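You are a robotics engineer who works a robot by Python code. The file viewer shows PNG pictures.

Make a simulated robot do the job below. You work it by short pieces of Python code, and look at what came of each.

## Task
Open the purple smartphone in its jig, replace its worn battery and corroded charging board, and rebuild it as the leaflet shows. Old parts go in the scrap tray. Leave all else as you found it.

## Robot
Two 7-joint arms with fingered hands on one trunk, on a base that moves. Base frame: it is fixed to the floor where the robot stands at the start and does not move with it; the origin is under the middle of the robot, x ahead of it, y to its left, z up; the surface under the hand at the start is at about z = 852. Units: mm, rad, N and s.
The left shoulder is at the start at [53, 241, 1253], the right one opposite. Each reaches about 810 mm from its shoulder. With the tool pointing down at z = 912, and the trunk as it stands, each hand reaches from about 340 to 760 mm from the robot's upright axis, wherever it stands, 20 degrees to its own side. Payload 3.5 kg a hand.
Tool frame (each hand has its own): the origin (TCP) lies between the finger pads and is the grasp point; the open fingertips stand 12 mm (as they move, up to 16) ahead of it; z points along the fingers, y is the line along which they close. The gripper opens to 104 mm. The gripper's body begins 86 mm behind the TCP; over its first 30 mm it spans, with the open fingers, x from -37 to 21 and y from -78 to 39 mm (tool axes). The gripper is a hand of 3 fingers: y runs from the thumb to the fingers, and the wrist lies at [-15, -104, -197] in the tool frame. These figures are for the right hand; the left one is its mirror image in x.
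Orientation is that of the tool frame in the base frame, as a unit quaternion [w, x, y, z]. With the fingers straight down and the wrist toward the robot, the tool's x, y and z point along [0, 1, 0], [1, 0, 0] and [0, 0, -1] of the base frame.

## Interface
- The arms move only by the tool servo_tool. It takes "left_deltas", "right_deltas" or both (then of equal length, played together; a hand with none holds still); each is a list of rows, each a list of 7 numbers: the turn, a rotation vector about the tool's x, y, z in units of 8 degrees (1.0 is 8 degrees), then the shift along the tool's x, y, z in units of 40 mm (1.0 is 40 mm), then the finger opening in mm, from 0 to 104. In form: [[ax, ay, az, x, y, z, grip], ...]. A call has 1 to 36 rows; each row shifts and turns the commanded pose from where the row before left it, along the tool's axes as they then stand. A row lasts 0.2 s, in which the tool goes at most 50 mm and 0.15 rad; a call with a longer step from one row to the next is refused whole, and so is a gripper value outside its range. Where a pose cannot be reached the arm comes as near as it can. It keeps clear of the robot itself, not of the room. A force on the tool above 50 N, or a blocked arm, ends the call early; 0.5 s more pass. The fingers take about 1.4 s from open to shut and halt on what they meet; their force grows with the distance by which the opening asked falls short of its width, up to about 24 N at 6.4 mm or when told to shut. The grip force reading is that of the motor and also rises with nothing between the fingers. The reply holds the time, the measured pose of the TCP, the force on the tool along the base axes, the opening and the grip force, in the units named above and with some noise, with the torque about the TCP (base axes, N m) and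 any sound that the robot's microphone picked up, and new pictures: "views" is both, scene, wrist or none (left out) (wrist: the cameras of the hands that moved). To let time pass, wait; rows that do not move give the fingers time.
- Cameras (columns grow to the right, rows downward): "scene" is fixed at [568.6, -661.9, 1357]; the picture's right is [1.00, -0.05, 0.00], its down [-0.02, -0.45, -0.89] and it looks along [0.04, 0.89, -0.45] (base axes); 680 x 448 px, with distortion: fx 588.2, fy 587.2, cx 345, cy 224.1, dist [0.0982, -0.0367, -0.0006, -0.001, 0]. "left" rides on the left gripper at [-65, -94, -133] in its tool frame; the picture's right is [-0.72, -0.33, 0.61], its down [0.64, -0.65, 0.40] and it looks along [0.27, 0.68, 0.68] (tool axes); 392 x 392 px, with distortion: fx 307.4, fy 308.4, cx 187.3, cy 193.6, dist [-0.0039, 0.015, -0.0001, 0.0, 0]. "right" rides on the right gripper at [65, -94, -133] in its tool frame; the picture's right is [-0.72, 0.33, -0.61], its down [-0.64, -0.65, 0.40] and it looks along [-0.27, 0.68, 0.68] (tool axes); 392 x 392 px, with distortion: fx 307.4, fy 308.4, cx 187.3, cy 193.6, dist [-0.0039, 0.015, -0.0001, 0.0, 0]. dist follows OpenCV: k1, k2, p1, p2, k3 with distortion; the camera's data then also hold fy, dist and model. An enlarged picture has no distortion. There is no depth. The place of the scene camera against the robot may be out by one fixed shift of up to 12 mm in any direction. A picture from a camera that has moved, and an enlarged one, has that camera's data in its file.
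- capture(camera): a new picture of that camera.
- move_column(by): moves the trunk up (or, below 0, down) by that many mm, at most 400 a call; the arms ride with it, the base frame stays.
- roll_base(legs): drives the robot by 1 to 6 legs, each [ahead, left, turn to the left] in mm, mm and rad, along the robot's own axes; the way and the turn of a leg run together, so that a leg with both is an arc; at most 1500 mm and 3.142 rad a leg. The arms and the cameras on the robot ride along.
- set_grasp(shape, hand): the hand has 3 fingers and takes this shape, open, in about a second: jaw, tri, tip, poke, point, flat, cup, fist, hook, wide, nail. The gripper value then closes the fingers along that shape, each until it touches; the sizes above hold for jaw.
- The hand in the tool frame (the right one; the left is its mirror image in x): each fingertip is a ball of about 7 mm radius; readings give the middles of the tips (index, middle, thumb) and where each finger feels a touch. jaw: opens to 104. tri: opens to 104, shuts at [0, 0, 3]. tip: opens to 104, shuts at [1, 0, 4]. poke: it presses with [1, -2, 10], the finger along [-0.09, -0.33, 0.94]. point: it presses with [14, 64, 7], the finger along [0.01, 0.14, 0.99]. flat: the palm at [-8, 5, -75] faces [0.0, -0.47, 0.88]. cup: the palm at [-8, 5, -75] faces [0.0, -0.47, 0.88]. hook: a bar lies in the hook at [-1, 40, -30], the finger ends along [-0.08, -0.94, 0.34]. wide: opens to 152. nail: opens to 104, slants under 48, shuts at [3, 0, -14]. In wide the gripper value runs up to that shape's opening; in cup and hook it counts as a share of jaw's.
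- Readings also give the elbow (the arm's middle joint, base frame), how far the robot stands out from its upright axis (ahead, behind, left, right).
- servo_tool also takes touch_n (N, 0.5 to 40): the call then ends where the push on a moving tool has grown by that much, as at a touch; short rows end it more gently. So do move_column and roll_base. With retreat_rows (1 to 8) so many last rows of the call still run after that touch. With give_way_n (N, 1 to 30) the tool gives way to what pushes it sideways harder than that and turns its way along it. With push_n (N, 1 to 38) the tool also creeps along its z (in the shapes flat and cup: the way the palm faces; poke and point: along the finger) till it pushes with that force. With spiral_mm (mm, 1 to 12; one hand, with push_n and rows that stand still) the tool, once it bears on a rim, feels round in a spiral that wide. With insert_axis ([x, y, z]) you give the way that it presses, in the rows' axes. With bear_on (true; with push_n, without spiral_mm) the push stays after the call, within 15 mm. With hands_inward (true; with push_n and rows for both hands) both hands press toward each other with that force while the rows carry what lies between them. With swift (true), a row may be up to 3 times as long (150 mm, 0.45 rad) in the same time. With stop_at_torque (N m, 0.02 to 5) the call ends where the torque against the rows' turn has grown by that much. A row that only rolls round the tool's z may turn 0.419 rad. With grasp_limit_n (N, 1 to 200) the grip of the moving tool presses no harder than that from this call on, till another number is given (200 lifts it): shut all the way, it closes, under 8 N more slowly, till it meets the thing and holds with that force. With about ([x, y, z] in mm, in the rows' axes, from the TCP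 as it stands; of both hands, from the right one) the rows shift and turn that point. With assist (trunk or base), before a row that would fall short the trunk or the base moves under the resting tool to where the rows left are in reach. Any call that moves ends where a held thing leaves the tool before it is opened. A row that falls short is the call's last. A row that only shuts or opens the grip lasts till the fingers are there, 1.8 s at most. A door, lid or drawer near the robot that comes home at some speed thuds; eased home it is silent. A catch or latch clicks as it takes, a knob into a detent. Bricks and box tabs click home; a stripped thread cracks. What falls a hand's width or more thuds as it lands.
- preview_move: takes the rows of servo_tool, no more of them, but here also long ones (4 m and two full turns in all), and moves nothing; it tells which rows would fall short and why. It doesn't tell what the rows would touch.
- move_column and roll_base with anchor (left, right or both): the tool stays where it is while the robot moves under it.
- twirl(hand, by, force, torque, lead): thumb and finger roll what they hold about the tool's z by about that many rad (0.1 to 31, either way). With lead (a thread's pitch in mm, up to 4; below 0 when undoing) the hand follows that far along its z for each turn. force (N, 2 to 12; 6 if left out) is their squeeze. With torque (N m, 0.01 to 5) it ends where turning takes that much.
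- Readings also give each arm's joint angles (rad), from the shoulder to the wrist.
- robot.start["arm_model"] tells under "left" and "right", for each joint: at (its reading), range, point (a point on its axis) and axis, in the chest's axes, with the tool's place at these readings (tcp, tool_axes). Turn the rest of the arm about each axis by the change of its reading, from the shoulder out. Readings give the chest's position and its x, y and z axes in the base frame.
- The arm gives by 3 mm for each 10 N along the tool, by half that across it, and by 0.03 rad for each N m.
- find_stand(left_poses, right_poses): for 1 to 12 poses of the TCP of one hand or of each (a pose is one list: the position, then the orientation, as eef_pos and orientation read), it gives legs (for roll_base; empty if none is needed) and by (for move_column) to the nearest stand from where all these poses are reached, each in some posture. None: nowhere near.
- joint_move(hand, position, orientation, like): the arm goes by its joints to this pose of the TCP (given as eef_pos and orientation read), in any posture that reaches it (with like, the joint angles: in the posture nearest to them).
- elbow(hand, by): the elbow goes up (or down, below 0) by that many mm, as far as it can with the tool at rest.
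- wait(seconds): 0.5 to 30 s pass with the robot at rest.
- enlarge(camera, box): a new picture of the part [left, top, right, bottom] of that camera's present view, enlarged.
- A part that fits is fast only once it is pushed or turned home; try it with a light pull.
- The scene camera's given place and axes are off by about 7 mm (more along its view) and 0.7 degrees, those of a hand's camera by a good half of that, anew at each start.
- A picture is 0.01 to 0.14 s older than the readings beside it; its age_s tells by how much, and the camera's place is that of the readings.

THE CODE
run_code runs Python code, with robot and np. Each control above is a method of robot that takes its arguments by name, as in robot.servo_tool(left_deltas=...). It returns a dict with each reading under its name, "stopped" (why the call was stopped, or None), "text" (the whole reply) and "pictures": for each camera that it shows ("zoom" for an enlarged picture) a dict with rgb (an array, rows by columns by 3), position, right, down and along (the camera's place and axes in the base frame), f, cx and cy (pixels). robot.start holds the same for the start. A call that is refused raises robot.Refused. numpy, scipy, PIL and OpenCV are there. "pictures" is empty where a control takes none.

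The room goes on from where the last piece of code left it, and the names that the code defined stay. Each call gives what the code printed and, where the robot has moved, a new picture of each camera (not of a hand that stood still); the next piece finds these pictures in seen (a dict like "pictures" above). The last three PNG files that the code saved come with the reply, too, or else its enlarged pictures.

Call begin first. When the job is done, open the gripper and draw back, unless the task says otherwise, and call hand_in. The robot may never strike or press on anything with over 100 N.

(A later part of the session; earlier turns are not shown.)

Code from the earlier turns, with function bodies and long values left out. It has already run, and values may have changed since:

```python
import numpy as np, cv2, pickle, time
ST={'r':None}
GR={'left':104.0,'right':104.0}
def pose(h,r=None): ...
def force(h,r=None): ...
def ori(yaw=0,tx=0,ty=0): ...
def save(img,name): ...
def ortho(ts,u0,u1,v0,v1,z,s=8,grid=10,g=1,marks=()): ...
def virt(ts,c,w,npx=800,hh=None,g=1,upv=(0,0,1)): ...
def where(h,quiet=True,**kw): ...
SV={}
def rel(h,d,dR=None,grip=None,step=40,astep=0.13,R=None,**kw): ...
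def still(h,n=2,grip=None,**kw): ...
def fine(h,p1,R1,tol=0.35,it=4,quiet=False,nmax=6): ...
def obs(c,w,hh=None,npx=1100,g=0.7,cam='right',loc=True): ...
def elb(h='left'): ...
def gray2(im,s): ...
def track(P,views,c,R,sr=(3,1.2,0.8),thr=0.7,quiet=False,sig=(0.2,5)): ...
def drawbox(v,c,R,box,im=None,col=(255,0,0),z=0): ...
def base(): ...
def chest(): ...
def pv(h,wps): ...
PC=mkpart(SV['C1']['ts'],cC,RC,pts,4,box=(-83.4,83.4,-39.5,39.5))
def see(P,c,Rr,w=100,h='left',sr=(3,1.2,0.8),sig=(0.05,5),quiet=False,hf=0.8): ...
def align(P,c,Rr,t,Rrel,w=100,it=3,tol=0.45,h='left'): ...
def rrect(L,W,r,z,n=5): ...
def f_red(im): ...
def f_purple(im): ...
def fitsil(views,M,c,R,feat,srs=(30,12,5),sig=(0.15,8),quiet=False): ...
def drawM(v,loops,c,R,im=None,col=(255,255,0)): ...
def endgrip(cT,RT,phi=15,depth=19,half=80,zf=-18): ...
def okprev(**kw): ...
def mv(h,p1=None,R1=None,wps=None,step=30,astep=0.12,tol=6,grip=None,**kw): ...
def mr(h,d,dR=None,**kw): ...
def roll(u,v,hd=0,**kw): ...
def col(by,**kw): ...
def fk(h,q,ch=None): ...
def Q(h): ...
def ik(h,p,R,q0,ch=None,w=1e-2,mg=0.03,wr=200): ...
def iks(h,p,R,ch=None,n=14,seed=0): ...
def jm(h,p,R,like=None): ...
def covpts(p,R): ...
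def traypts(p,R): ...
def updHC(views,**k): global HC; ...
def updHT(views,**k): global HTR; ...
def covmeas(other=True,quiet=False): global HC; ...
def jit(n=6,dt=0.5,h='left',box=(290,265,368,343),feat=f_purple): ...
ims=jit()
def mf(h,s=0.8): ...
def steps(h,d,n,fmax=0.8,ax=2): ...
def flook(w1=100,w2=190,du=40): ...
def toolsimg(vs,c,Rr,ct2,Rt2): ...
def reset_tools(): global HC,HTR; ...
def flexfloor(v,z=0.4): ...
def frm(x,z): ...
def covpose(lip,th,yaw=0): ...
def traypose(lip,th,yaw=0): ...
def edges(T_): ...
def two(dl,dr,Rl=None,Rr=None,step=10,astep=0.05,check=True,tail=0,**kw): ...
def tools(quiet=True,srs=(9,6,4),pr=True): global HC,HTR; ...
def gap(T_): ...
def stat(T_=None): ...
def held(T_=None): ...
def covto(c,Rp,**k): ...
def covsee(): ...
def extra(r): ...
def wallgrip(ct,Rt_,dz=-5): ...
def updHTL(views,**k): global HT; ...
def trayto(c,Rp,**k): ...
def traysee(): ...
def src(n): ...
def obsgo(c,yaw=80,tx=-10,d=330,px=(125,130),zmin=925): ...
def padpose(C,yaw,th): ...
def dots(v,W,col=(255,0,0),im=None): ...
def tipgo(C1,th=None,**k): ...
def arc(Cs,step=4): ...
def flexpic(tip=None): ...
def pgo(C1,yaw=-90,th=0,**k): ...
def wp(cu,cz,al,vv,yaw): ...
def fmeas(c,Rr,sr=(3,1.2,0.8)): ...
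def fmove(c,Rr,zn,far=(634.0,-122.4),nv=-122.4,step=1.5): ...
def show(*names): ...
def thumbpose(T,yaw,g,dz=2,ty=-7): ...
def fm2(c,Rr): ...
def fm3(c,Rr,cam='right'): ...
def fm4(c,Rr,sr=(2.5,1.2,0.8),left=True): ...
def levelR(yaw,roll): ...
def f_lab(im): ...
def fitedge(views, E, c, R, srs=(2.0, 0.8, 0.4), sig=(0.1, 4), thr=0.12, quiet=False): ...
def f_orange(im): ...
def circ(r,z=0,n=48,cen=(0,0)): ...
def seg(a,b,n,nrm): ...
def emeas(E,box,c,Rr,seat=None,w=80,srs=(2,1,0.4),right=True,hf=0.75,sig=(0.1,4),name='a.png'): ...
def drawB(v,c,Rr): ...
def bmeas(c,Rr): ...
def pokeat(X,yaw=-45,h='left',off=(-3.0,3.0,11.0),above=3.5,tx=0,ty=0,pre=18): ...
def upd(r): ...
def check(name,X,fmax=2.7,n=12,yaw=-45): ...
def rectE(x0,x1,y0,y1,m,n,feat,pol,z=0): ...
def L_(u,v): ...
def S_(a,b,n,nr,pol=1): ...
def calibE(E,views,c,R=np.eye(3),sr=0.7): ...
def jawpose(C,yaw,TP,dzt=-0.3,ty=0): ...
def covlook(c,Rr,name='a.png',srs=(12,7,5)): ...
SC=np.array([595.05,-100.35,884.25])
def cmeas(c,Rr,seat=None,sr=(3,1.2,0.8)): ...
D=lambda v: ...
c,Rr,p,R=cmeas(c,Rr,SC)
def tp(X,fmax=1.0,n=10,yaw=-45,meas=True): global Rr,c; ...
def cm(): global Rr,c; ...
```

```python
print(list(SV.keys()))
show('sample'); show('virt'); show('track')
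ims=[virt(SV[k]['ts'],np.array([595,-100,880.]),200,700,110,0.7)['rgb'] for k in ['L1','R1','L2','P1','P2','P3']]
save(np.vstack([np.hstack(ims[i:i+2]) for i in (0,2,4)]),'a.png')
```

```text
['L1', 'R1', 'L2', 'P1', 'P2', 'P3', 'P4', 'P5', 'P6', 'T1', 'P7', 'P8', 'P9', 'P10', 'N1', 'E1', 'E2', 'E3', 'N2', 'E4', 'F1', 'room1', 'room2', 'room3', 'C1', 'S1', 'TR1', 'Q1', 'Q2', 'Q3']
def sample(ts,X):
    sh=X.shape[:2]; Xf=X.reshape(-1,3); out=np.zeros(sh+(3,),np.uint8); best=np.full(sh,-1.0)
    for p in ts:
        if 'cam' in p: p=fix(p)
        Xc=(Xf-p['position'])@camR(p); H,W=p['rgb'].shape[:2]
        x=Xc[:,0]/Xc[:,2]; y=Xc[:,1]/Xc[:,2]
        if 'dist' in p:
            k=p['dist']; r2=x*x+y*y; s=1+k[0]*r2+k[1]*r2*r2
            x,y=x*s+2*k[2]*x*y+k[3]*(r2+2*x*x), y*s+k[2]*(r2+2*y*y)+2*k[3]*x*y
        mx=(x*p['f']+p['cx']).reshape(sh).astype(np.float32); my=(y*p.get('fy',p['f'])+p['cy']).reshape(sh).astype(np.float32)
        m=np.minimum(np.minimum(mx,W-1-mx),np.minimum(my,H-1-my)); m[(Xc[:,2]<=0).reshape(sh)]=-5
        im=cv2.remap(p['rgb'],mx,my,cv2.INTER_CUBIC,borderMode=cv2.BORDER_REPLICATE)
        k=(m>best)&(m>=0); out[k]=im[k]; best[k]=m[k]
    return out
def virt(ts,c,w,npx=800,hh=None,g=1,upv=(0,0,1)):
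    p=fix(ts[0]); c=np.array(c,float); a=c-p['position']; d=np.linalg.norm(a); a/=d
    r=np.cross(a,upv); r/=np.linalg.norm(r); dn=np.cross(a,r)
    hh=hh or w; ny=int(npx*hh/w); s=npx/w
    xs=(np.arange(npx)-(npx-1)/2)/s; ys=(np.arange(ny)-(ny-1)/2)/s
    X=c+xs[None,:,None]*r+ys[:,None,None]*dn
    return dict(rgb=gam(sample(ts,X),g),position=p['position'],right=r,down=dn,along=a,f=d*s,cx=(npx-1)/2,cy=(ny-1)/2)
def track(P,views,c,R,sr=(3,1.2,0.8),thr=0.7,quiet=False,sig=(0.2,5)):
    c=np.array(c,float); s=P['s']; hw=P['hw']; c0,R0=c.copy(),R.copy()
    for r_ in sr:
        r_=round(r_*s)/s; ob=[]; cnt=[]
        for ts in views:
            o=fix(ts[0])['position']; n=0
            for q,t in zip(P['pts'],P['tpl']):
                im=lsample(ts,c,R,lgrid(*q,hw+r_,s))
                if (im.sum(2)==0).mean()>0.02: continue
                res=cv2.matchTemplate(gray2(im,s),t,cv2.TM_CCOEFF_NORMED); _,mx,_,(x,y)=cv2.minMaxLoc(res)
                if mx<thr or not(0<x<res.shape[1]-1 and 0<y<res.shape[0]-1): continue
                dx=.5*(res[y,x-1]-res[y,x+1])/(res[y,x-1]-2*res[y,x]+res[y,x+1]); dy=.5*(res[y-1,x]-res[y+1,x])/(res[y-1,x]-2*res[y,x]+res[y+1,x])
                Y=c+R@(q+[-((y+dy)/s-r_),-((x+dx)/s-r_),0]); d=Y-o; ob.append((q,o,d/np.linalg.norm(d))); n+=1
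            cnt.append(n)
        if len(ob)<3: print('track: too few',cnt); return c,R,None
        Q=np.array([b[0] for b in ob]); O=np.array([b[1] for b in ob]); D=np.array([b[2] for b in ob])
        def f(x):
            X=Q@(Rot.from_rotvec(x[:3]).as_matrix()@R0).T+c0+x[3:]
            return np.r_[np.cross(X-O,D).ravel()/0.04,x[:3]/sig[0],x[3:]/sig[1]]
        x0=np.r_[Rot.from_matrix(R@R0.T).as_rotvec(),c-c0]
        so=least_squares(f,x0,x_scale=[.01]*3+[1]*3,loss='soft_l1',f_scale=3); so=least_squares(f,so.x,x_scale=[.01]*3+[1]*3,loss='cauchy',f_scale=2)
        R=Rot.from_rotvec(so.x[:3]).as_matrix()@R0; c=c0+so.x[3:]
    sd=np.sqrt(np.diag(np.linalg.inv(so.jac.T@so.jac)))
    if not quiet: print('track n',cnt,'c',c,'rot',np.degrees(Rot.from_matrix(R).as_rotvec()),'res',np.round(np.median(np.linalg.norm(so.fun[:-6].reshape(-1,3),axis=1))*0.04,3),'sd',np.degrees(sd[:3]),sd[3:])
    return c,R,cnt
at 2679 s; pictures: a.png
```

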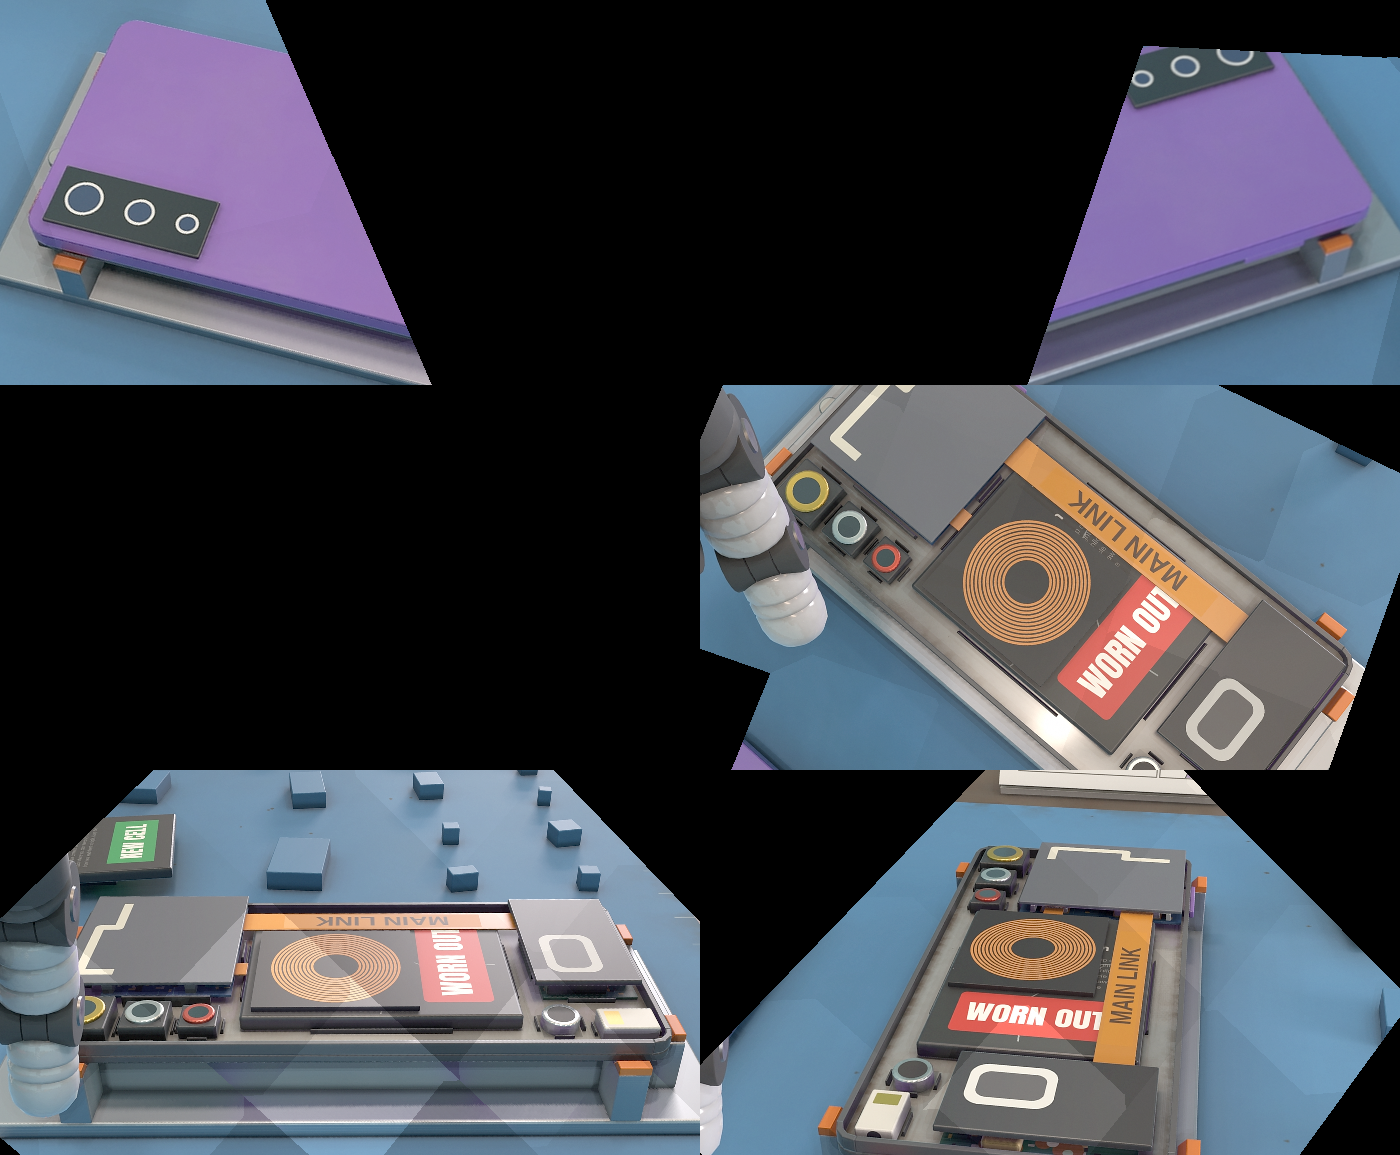

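```python
def cm(hh=70):
    global c,Rr
    x=obs([575,-100,884.5],170,120,cam='left'); v=obs(SC,190,70,npx=1400)
    c,Rr,n=track(PC,[x['ts'],v['ts']],c,Rr,sr=(3,1.2,0.8),thr=0.55,sig=(0.03,3))
    print('  corners dz FL,FR,NL,NR',np.round([(c+Rr@[a,b,0])[2]-SC[2] for a,b in [(83,39),(83,-39),(-83,39),(-83,-39)]],2))
    ims=[np.pad(drawbox(w,SC,np.eye(3),PC['box'],drawbox(w,c,Rr,PC['box']),(255,255,0)),((0,0),(0,1400-w['rgb'].shape[1]),(0,0))) for w in (v,x)]
    save(np.vstack(ims),'a.png'); return v,x
tp([600,-116,885.3],0.8,yaw=-60,meas=False); v,x=cm()
for i in range(2):
    rel('left',[0,-1.05,0]); r=still('left',3); print(force('left')); v,x=cm()
```

```text
F [-0.22 -0.22  2.4 ] at [ 599.6 -116.8  884. ]
track n [9, 17] c [ 594.5  -100.47  884.94] rot [-0.03 -0.73 -0.37] res 0.056 sd [0.11 0.03 0.03] [0.01 0.03 0.03]
  corners dz FL,FR,NL,NR [ 1.73  1.76 -0.38 -0.34]
  !! 2691.9 heard: snap
[-0.16  0.56  2.5 ]
track n [9, 16] c [ 594.59 -100.63  884.85] rot [ 0.02 -0.69 -0.36] res 0.054 sd [0.11 0.03 0.03] [0.01 0.03 0.03]
  corners dz FL,FR,NL,NR [ 1.61  1.58 -0.38 -0.41]
[0.1  0.42 1.66]
track n [9, 16] c [ 594.61 -100.63  884.83] rot [ 0.04 -0.68 -0.37] res 0.055 sd [0.11 0.03 0.03] [0.01 0.03 0.03]
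  corners dz FL,FR,NL,NR [ 1.59  1.54 -0.38 -0.44]
at 2693 s; pictures: scene, left, a.png
```

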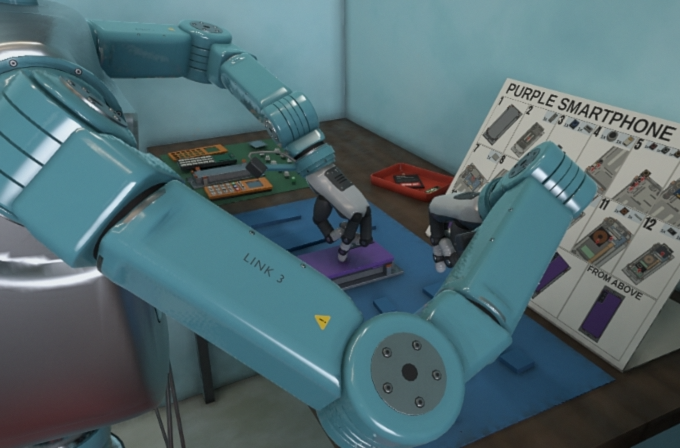

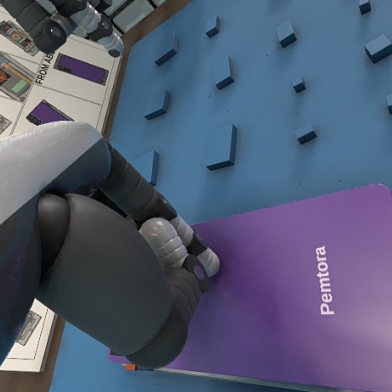

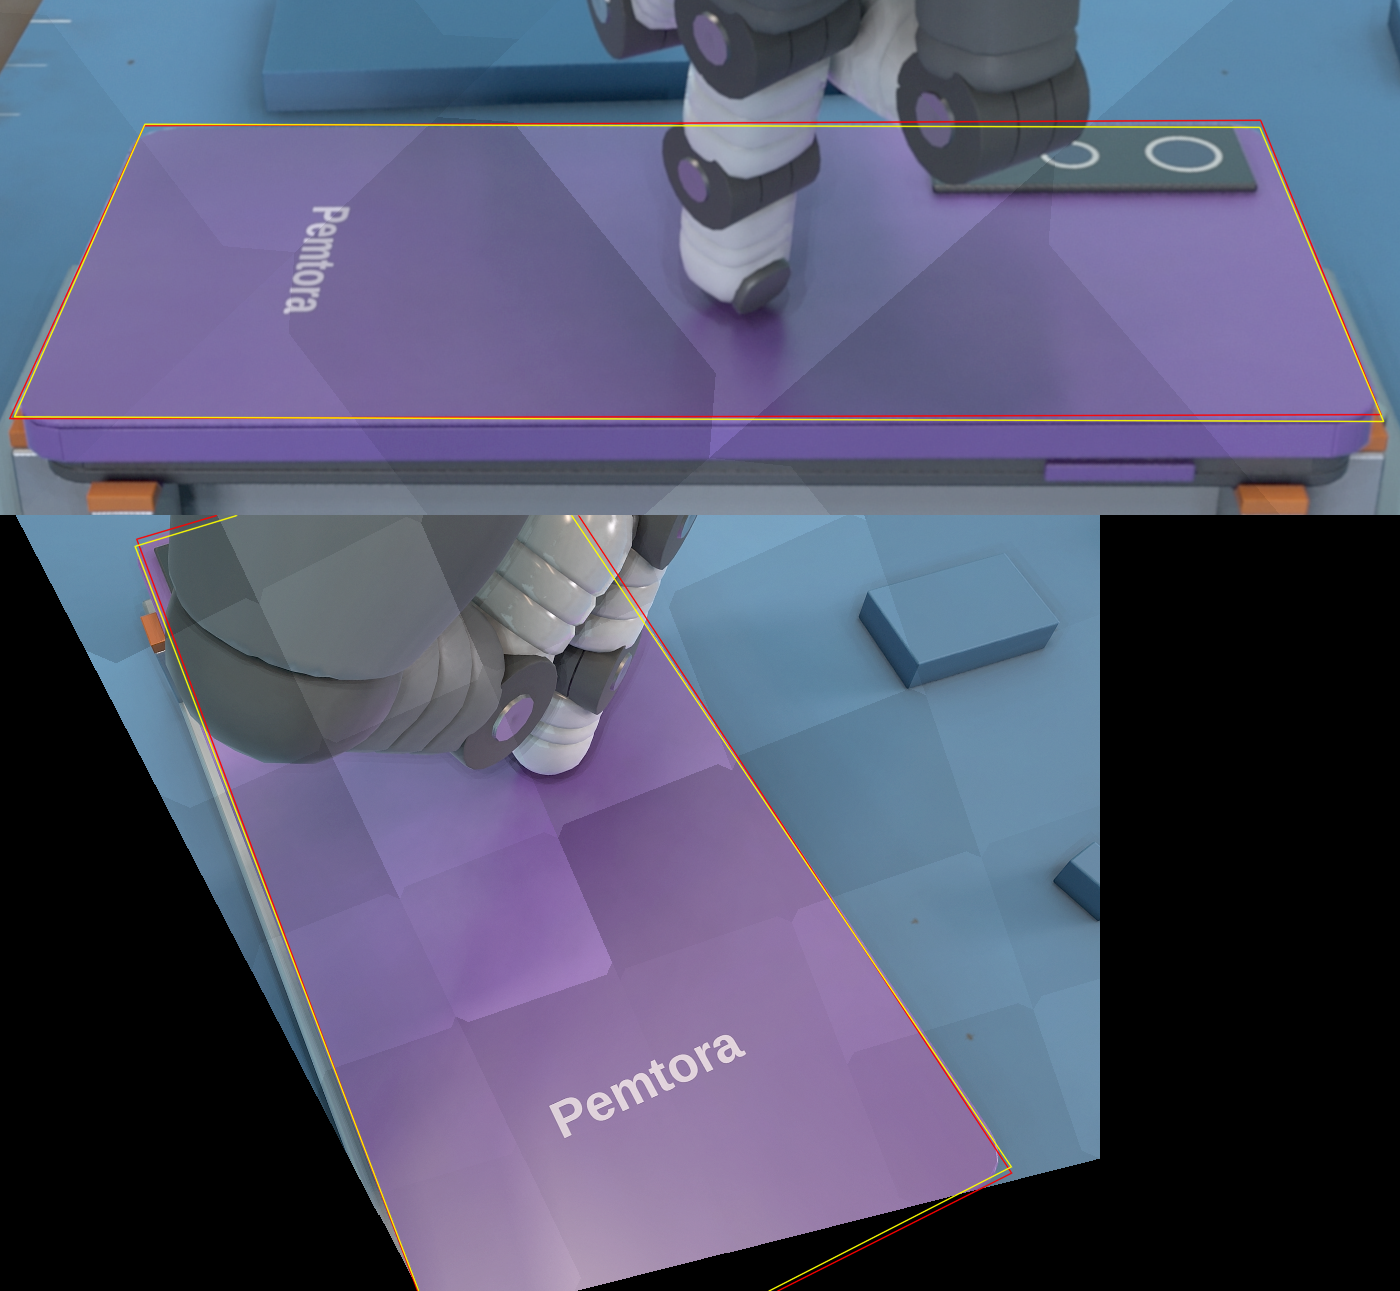

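```python
rel('left',[0,0.6,1.5],step=1.5); still('left',3); print(force('left')); rel('left',[0,0,3],step=1.5); rel('left',[0,0,12],step=4); upd(robot.wait(seconds=3)); v,x=cm()
show('src')
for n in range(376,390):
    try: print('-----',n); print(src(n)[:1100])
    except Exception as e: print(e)
```

```text
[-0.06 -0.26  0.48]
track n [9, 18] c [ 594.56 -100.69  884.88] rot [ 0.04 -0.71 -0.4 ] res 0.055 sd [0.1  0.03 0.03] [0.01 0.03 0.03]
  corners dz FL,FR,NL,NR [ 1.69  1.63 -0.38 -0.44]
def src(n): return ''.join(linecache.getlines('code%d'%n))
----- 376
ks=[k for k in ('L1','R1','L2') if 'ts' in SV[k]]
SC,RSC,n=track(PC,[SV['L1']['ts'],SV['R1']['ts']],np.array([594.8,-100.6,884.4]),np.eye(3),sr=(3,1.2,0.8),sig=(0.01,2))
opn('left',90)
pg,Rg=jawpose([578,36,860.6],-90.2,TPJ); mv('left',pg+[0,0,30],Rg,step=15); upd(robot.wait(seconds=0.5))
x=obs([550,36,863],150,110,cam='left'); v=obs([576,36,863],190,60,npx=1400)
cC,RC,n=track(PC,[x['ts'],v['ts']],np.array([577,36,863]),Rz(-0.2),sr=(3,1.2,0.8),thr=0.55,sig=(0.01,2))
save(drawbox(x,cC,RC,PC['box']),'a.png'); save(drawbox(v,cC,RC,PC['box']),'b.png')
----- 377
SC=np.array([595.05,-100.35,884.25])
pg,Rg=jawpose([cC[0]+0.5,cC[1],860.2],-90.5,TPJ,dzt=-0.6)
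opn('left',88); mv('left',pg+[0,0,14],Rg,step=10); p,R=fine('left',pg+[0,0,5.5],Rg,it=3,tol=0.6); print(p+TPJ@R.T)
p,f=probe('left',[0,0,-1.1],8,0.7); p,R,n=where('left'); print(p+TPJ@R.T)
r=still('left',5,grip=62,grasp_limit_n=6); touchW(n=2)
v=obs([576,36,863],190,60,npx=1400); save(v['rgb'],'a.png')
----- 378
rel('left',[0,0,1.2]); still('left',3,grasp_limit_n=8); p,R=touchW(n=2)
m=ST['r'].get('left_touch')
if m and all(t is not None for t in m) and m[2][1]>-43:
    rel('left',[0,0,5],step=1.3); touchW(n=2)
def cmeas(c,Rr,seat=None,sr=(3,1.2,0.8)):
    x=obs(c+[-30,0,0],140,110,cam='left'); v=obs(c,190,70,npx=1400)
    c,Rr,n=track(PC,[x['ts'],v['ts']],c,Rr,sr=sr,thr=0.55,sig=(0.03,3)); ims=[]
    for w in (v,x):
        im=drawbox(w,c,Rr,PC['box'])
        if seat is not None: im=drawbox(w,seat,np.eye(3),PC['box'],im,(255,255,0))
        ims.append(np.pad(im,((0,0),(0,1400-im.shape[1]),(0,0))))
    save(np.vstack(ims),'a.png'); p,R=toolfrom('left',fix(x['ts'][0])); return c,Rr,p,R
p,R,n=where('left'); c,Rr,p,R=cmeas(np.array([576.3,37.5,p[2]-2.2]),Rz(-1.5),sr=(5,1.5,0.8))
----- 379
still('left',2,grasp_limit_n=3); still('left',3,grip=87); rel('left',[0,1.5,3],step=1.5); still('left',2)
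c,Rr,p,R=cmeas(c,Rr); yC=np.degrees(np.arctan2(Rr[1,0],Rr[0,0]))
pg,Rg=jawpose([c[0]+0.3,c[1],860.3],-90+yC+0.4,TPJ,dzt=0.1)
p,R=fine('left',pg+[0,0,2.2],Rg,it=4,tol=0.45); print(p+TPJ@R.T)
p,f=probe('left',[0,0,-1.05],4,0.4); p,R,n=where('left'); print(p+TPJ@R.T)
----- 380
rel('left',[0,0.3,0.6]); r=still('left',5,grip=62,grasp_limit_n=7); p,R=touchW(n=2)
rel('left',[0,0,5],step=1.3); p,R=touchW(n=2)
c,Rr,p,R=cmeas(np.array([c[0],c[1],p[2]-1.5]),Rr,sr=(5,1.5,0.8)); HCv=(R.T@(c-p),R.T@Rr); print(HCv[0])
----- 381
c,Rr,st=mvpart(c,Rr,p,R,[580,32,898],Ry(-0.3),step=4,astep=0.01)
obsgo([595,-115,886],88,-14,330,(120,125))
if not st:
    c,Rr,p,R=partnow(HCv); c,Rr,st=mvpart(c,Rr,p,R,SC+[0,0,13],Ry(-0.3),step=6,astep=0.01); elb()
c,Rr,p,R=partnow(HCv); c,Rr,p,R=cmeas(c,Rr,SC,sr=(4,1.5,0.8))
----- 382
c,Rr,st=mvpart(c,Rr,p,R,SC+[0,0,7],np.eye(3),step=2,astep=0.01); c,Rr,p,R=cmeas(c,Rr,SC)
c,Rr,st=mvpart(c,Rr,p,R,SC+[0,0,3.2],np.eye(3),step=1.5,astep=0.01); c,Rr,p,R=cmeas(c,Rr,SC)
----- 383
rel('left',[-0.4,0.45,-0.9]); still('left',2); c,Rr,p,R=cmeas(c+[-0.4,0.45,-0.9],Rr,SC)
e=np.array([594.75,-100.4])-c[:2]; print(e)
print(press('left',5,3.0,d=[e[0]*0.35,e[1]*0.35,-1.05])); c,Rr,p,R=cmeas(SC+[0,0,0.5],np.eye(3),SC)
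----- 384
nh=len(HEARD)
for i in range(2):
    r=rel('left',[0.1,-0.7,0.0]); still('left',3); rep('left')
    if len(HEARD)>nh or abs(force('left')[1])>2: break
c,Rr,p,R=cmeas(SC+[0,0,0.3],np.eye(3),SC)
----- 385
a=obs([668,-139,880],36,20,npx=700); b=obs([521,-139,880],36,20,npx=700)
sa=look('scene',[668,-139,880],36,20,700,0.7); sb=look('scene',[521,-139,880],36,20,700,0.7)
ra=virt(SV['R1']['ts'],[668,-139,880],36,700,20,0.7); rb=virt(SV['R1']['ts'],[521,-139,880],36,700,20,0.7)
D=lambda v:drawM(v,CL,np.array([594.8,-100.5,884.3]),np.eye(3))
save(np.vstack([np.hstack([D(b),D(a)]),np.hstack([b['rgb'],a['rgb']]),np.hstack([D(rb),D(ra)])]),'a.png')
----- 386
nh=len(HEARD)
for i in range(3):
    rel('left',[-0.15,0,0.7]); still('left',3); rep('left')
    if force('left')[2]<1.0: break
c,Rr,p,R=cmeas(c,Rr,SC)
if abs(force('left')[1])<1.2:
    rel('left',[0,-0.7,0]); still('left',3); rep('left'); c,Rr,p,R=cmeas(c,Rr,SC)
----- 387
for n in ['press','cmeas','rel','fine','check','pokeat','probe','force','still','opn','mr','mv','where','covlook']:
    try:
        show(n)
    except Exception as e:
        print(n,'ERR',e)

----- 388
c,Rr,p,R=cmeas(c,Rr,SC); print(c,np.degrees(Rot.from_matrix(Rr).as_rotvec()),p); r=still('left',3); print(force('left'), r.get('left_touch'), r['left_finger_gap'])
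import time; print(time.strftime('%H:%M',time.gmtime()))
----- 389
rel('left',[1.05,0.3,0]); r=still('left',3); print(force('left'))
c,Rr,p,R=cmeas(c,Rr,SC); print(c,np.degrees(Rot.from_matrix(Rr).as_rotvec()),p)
at 2700 s; pictures: scene, left, a.png
```

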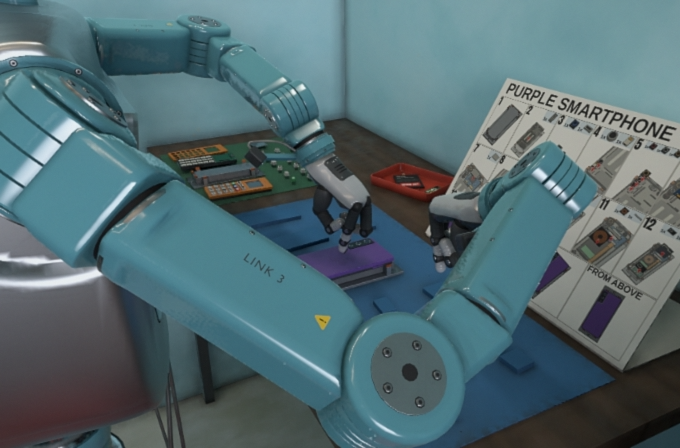

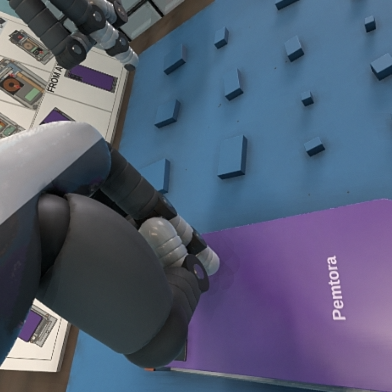

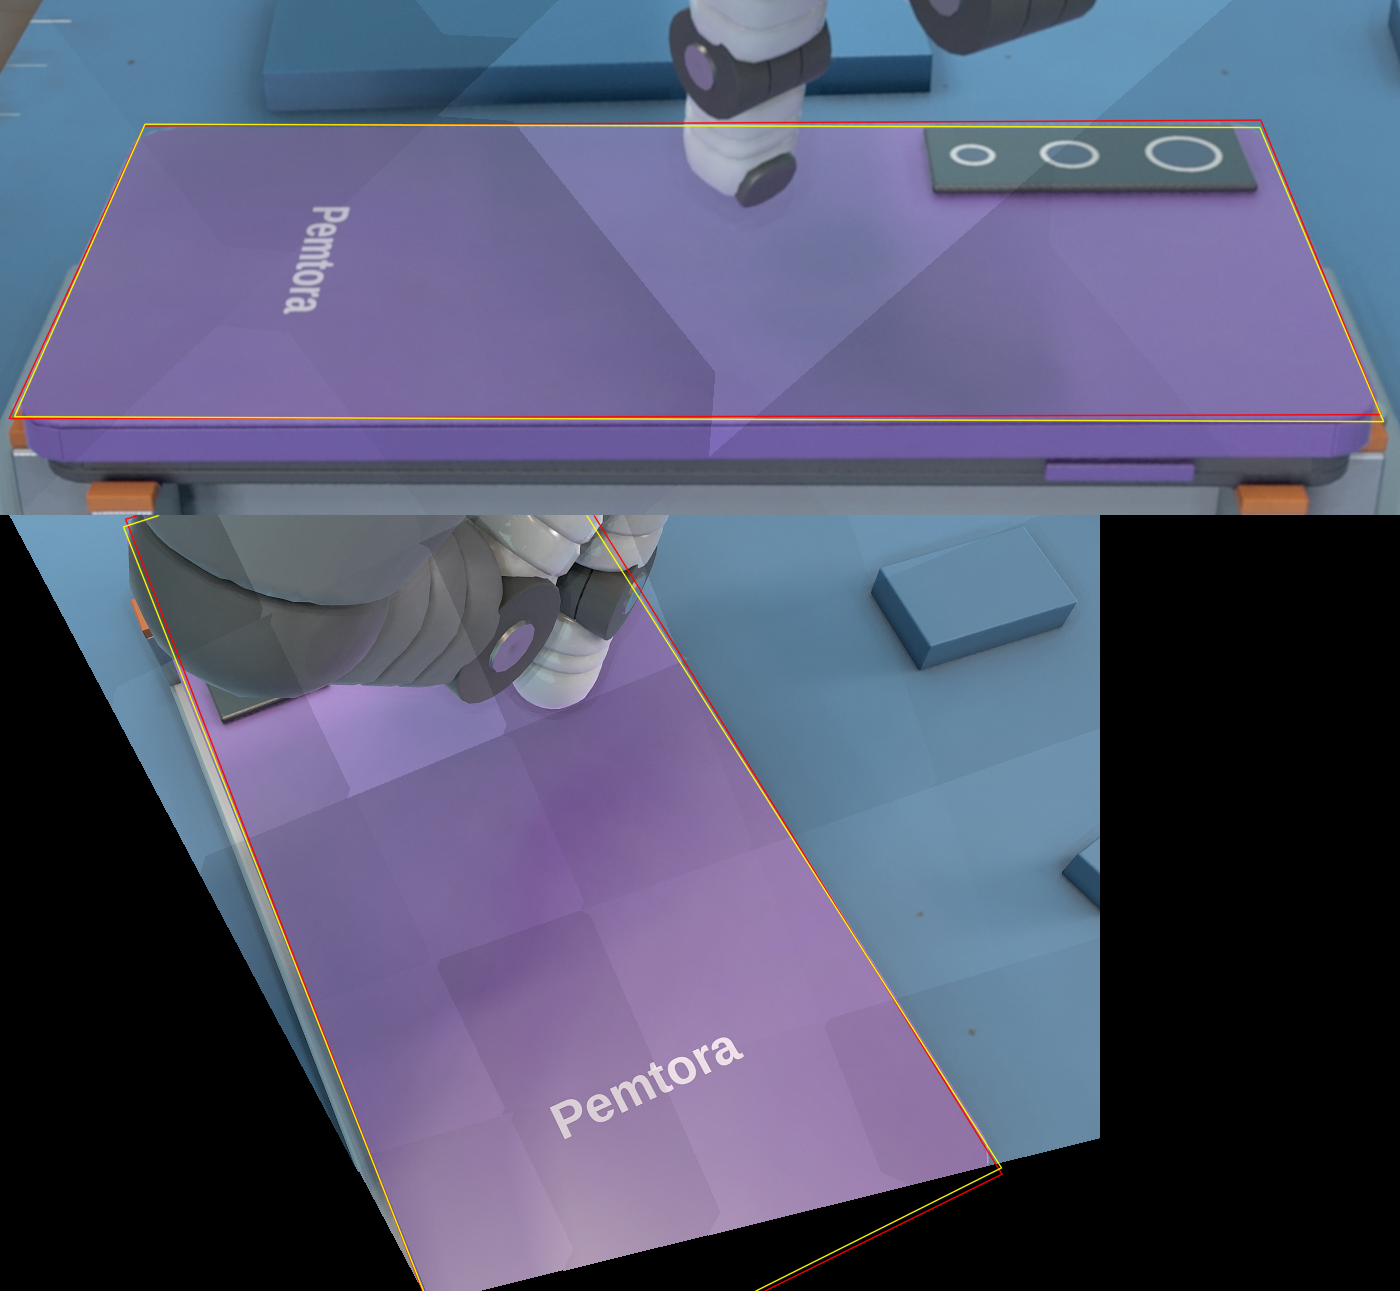

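```python
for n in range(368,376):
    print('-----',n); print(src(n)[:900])
for k in ['Q1','Q2','Q3']: print(k,SV[k].keys(), np.round(SV[k]['ts'][0]['position']))
ims=[virt(SV[k]['ts'],np.array([595,-100,880.]),200,700,150,0.7)['rgb'] for k in ['Q1','Q2','Q3','P1']]
save(np.vstack([np.hstack(ims[i:i+2]) for i in (0,2)]),'a.png')
```

```text
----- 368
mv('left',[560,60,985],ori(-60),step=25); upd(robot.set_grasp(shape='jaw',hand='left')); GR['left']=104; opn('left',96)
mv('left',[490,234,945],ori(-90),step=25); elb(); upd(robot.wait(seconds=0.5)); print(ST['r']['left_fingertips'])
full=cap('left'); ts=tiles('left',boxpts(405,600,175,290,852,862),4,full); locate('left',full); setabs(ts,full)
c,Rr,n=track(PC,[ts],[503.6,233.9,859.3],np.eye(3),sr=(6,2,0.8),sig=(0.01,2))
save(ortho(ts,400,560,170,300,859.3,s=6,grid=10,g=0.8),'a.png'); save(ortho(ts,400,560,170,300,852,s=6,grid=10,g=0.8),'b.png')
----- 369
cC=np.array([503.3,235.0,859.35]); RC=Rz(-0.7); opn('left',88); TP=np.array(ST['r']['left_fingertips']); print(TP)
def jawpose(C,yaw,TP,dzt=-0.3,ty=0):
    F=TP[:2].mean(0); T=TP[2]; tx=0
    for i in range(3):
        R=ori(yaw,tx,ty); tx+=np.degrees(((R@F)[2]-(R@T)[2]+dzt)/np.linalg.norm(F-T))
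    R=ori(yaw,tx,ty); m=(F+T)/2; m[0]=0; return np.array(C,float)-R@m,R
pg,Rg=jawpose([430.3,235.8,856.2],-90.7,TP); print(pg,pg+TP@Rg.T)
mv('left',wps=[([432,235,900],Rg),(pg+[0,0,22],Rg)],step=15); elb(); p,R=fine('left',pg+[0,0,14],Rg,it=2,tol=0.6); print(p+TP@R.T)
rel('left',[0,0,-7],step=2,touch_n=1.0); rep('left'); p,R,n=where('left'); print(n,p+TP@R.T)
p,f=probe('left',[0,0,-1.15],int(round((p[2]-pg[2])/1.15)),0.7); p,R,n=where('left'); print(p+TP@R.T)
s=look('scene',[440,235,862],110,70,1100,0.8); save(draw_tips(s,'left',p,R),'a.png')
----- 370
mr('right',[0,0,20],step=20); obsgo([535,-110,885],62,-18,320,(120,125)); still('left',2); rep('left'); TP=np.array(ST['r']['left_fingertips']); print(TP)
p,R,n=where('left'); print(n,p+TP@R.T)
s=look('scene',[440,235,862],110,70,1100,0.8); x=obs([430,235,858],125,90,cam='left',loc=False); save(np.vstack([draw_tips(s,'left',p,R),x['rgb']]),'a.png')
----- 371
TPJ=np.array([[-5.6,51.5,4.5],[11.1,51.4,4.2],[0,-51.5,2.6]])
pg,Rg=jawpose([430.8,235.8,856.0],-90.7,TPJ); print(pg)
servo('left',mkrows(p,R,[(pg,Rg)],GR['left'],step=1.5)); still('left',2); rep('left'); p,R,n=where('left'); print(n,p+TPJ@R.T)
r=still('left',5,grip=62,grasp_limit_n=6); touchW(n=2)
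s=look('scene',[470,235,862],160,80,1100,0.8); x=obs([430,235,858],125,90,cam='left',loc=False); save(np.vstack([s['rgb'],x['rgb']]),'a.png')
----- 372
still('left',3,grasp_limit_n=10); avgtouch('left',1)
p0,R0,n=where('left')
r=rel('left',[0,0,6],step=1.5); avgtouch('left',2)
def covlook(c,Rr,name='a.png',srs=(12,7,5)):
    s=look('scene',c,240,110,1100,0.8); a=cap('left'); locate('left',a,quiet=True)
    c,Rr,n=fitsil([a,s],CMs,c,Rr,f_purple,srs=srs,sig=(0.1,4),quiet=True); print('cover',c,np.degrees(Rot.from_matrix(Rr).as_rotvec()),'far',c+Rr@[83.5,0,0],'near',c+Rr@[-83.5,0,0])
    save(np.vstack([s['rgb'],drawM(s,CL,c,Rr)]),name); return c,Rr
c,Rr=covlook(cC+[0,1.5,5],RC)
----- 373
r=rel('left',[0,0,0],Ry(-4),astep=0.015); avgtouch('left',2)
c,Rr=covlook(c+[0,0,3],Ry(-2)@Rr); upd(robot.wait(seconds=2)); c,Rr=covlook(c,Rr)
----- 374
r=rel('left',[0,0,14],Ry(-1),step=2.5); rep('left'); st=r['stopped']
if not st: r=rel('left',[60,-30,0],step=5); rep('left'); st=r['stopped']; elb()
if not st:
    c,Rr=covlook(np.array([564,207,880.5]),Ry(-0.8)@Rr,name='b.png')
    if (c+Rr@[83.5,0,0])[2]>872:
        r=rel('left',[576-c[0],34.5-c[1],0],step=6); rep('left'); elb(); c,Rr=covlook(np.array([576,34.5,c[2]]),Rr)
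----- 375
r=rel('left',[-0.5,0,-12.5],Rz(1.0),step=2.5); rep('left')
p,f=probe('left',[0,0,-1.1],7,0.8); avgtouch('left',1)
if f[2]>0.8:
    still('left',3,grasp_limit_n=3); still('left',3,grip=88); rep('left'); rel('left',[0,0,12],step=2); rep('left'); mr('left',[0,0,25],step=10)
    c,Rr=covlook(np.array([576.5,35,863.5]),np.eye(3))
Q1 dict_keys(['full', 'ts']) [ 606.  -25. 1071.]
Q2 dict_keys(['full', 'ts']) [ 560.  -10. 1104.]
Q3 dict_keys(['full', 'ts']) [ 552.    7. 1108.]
at 2700 s; pictures: a.png
```

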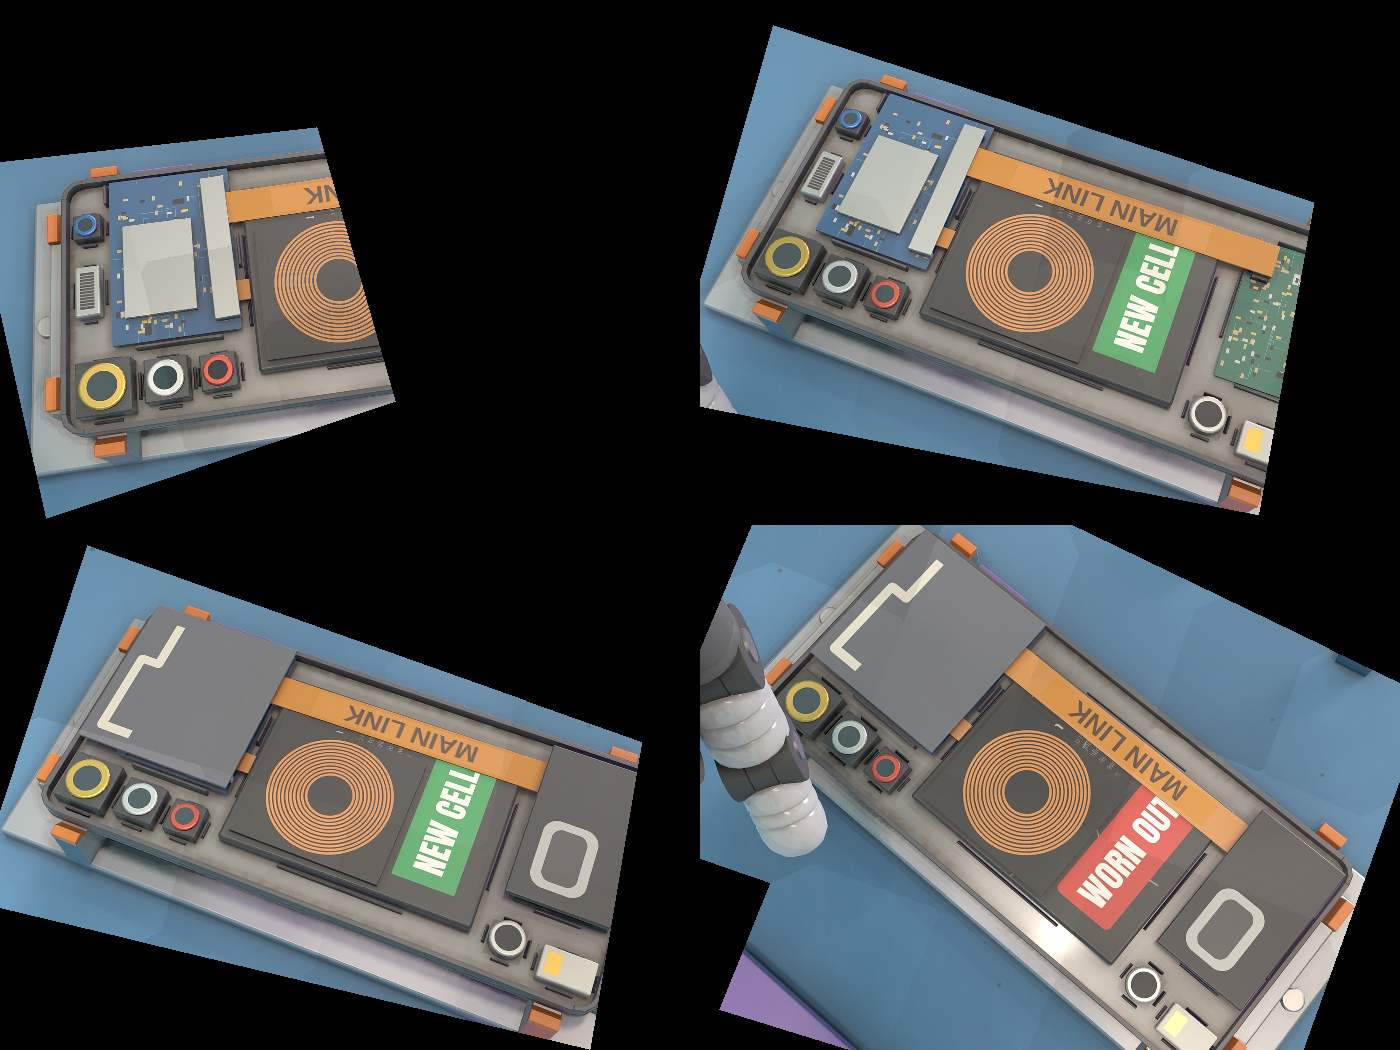

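```python
ims=[]
for z in (882.8,879.4):
    ims.append(np.hstack([ortho(SV[k]['ts'],622,684,-144,-82,z,s=11,grid=10,g=0.7) for k in ('P1','Q3')]))
save(np.vstack(ims),'a.png')
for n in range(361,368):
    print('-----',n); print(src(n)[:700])
```

```text
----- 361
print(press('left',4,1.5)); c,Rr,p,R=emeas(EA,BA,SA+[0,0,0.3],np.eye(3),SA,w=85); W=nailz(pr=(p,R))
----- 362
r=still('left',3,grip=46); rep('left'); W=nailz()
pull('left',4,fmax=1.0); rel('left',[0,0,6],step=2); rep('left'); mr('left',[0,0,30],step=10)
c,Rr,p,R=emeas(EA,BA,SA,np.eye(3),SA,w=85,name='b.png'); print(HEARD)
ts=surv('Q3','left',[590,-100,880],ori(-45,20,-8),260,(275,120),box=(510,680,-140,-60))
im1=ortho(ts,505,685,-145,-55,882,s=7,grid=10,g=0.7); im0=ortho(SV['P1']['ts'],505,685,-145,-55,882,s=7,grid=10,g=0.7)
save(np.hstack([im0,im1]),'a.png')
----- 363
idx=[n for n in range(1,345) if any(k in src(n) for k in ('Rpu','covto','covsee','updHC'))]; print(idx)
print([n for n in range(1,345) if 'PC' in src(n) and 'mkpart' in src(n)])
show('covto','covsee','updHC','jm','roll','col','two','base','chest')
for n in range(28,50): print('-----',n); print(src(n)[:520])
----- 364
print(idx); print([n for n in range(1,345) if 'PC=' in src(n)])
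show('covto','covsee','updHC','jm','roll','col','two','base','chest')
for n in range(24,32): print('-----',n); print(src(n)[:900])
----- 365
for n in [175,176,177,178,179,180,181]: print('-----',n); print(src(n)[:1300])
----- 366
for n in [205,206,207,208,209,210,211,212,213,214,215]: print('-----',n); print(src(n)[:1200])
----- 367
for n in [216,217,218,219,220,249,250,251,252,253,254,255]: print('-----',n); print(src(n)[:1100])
at 2700 s; pictures: a.png
```

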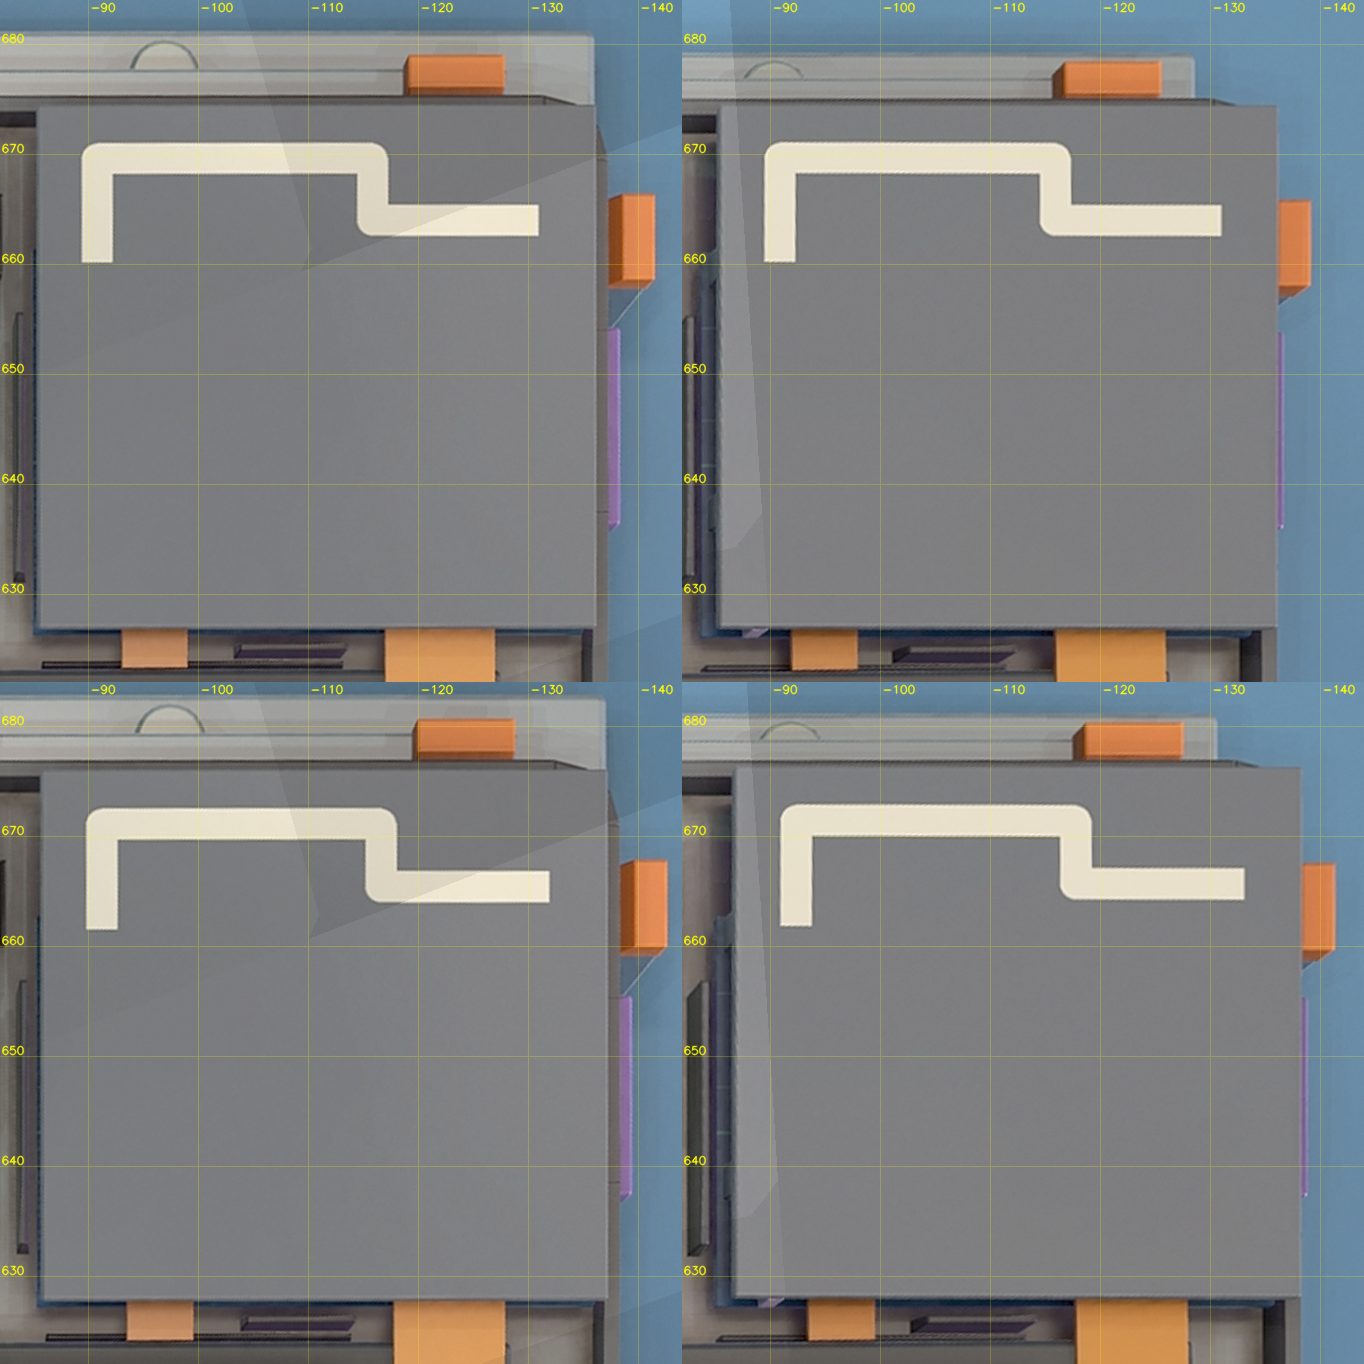

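```python
TPp=np.array(ST['r']['left_fingertips']); print(TPp)
R=ori(-90); pt=np.array([614,-151.5,882.4])-R@TPp[0]; print(pt, pt+TPp@R.T)
mv('left',[pt[0],pt[1],pt[2]+24],R,step=15); p,R_=fine('left',pt+[0,0,11],R,it=2,tol=0.7,nmax=4)
rel('left',[0,0,-11],step=2,touch_n=1.0); still('left',2); p,R_=fine('left',pt,R,it=1,tol=0.6,nmax=4); print(p+TPp@R_.T,force('left')); elb()
v,x=cm()
```

```text
[[ -2.7  -0.4   3.1]
 [  7.9  -3.2 -47.3]
 [ -6.9  -2.6 -40.9]]
[ 616.7 -151.9  885.5] [[ 614.  -151.5  882.4]
 [ 624.6 -148.7  932.8]
 [ 609.8 -149.3  926.4]]
 fine left n 4 e [  2.77  -0.63 -12.2 ] er [ 0.05  0.04 -0.05]
 fine left n 4 e [-0.79  0.17  0.13] er [-0.03  0.06 -0.14]
 fine left n 4 e [ 0.07 -0.38 -0.13] er [-0.04  0.07 -0.12]
 fine left n 4 e [-0.59  0.27 -0.38] er [-0.02  0.06 -0.12]
[[ 614.59 -151.78  882.78]
 [ 625.13 -148.97  933.19]
 [ 610.34 -149.6   926.78]] [ 0.09  0.08 -0.1 ]
   elbow [ 527.8  207.  1144.8] [1.553, 0.344, -1.735, 1.604, 1.663, -0.75, -0.414]
track n [0, 14] c [ 594.77 -101.43  885.3 ] rot [-0.05 -0.44  0.11] res 0.007 sd [0.11 0.06 0.1 ] [0.04 0.15 0.1 ]
  corners dz FL,FR,NL,NR [1.65 1.72 0.39 0.46]
at 2704 s; pictures: scene, left, a.png
```

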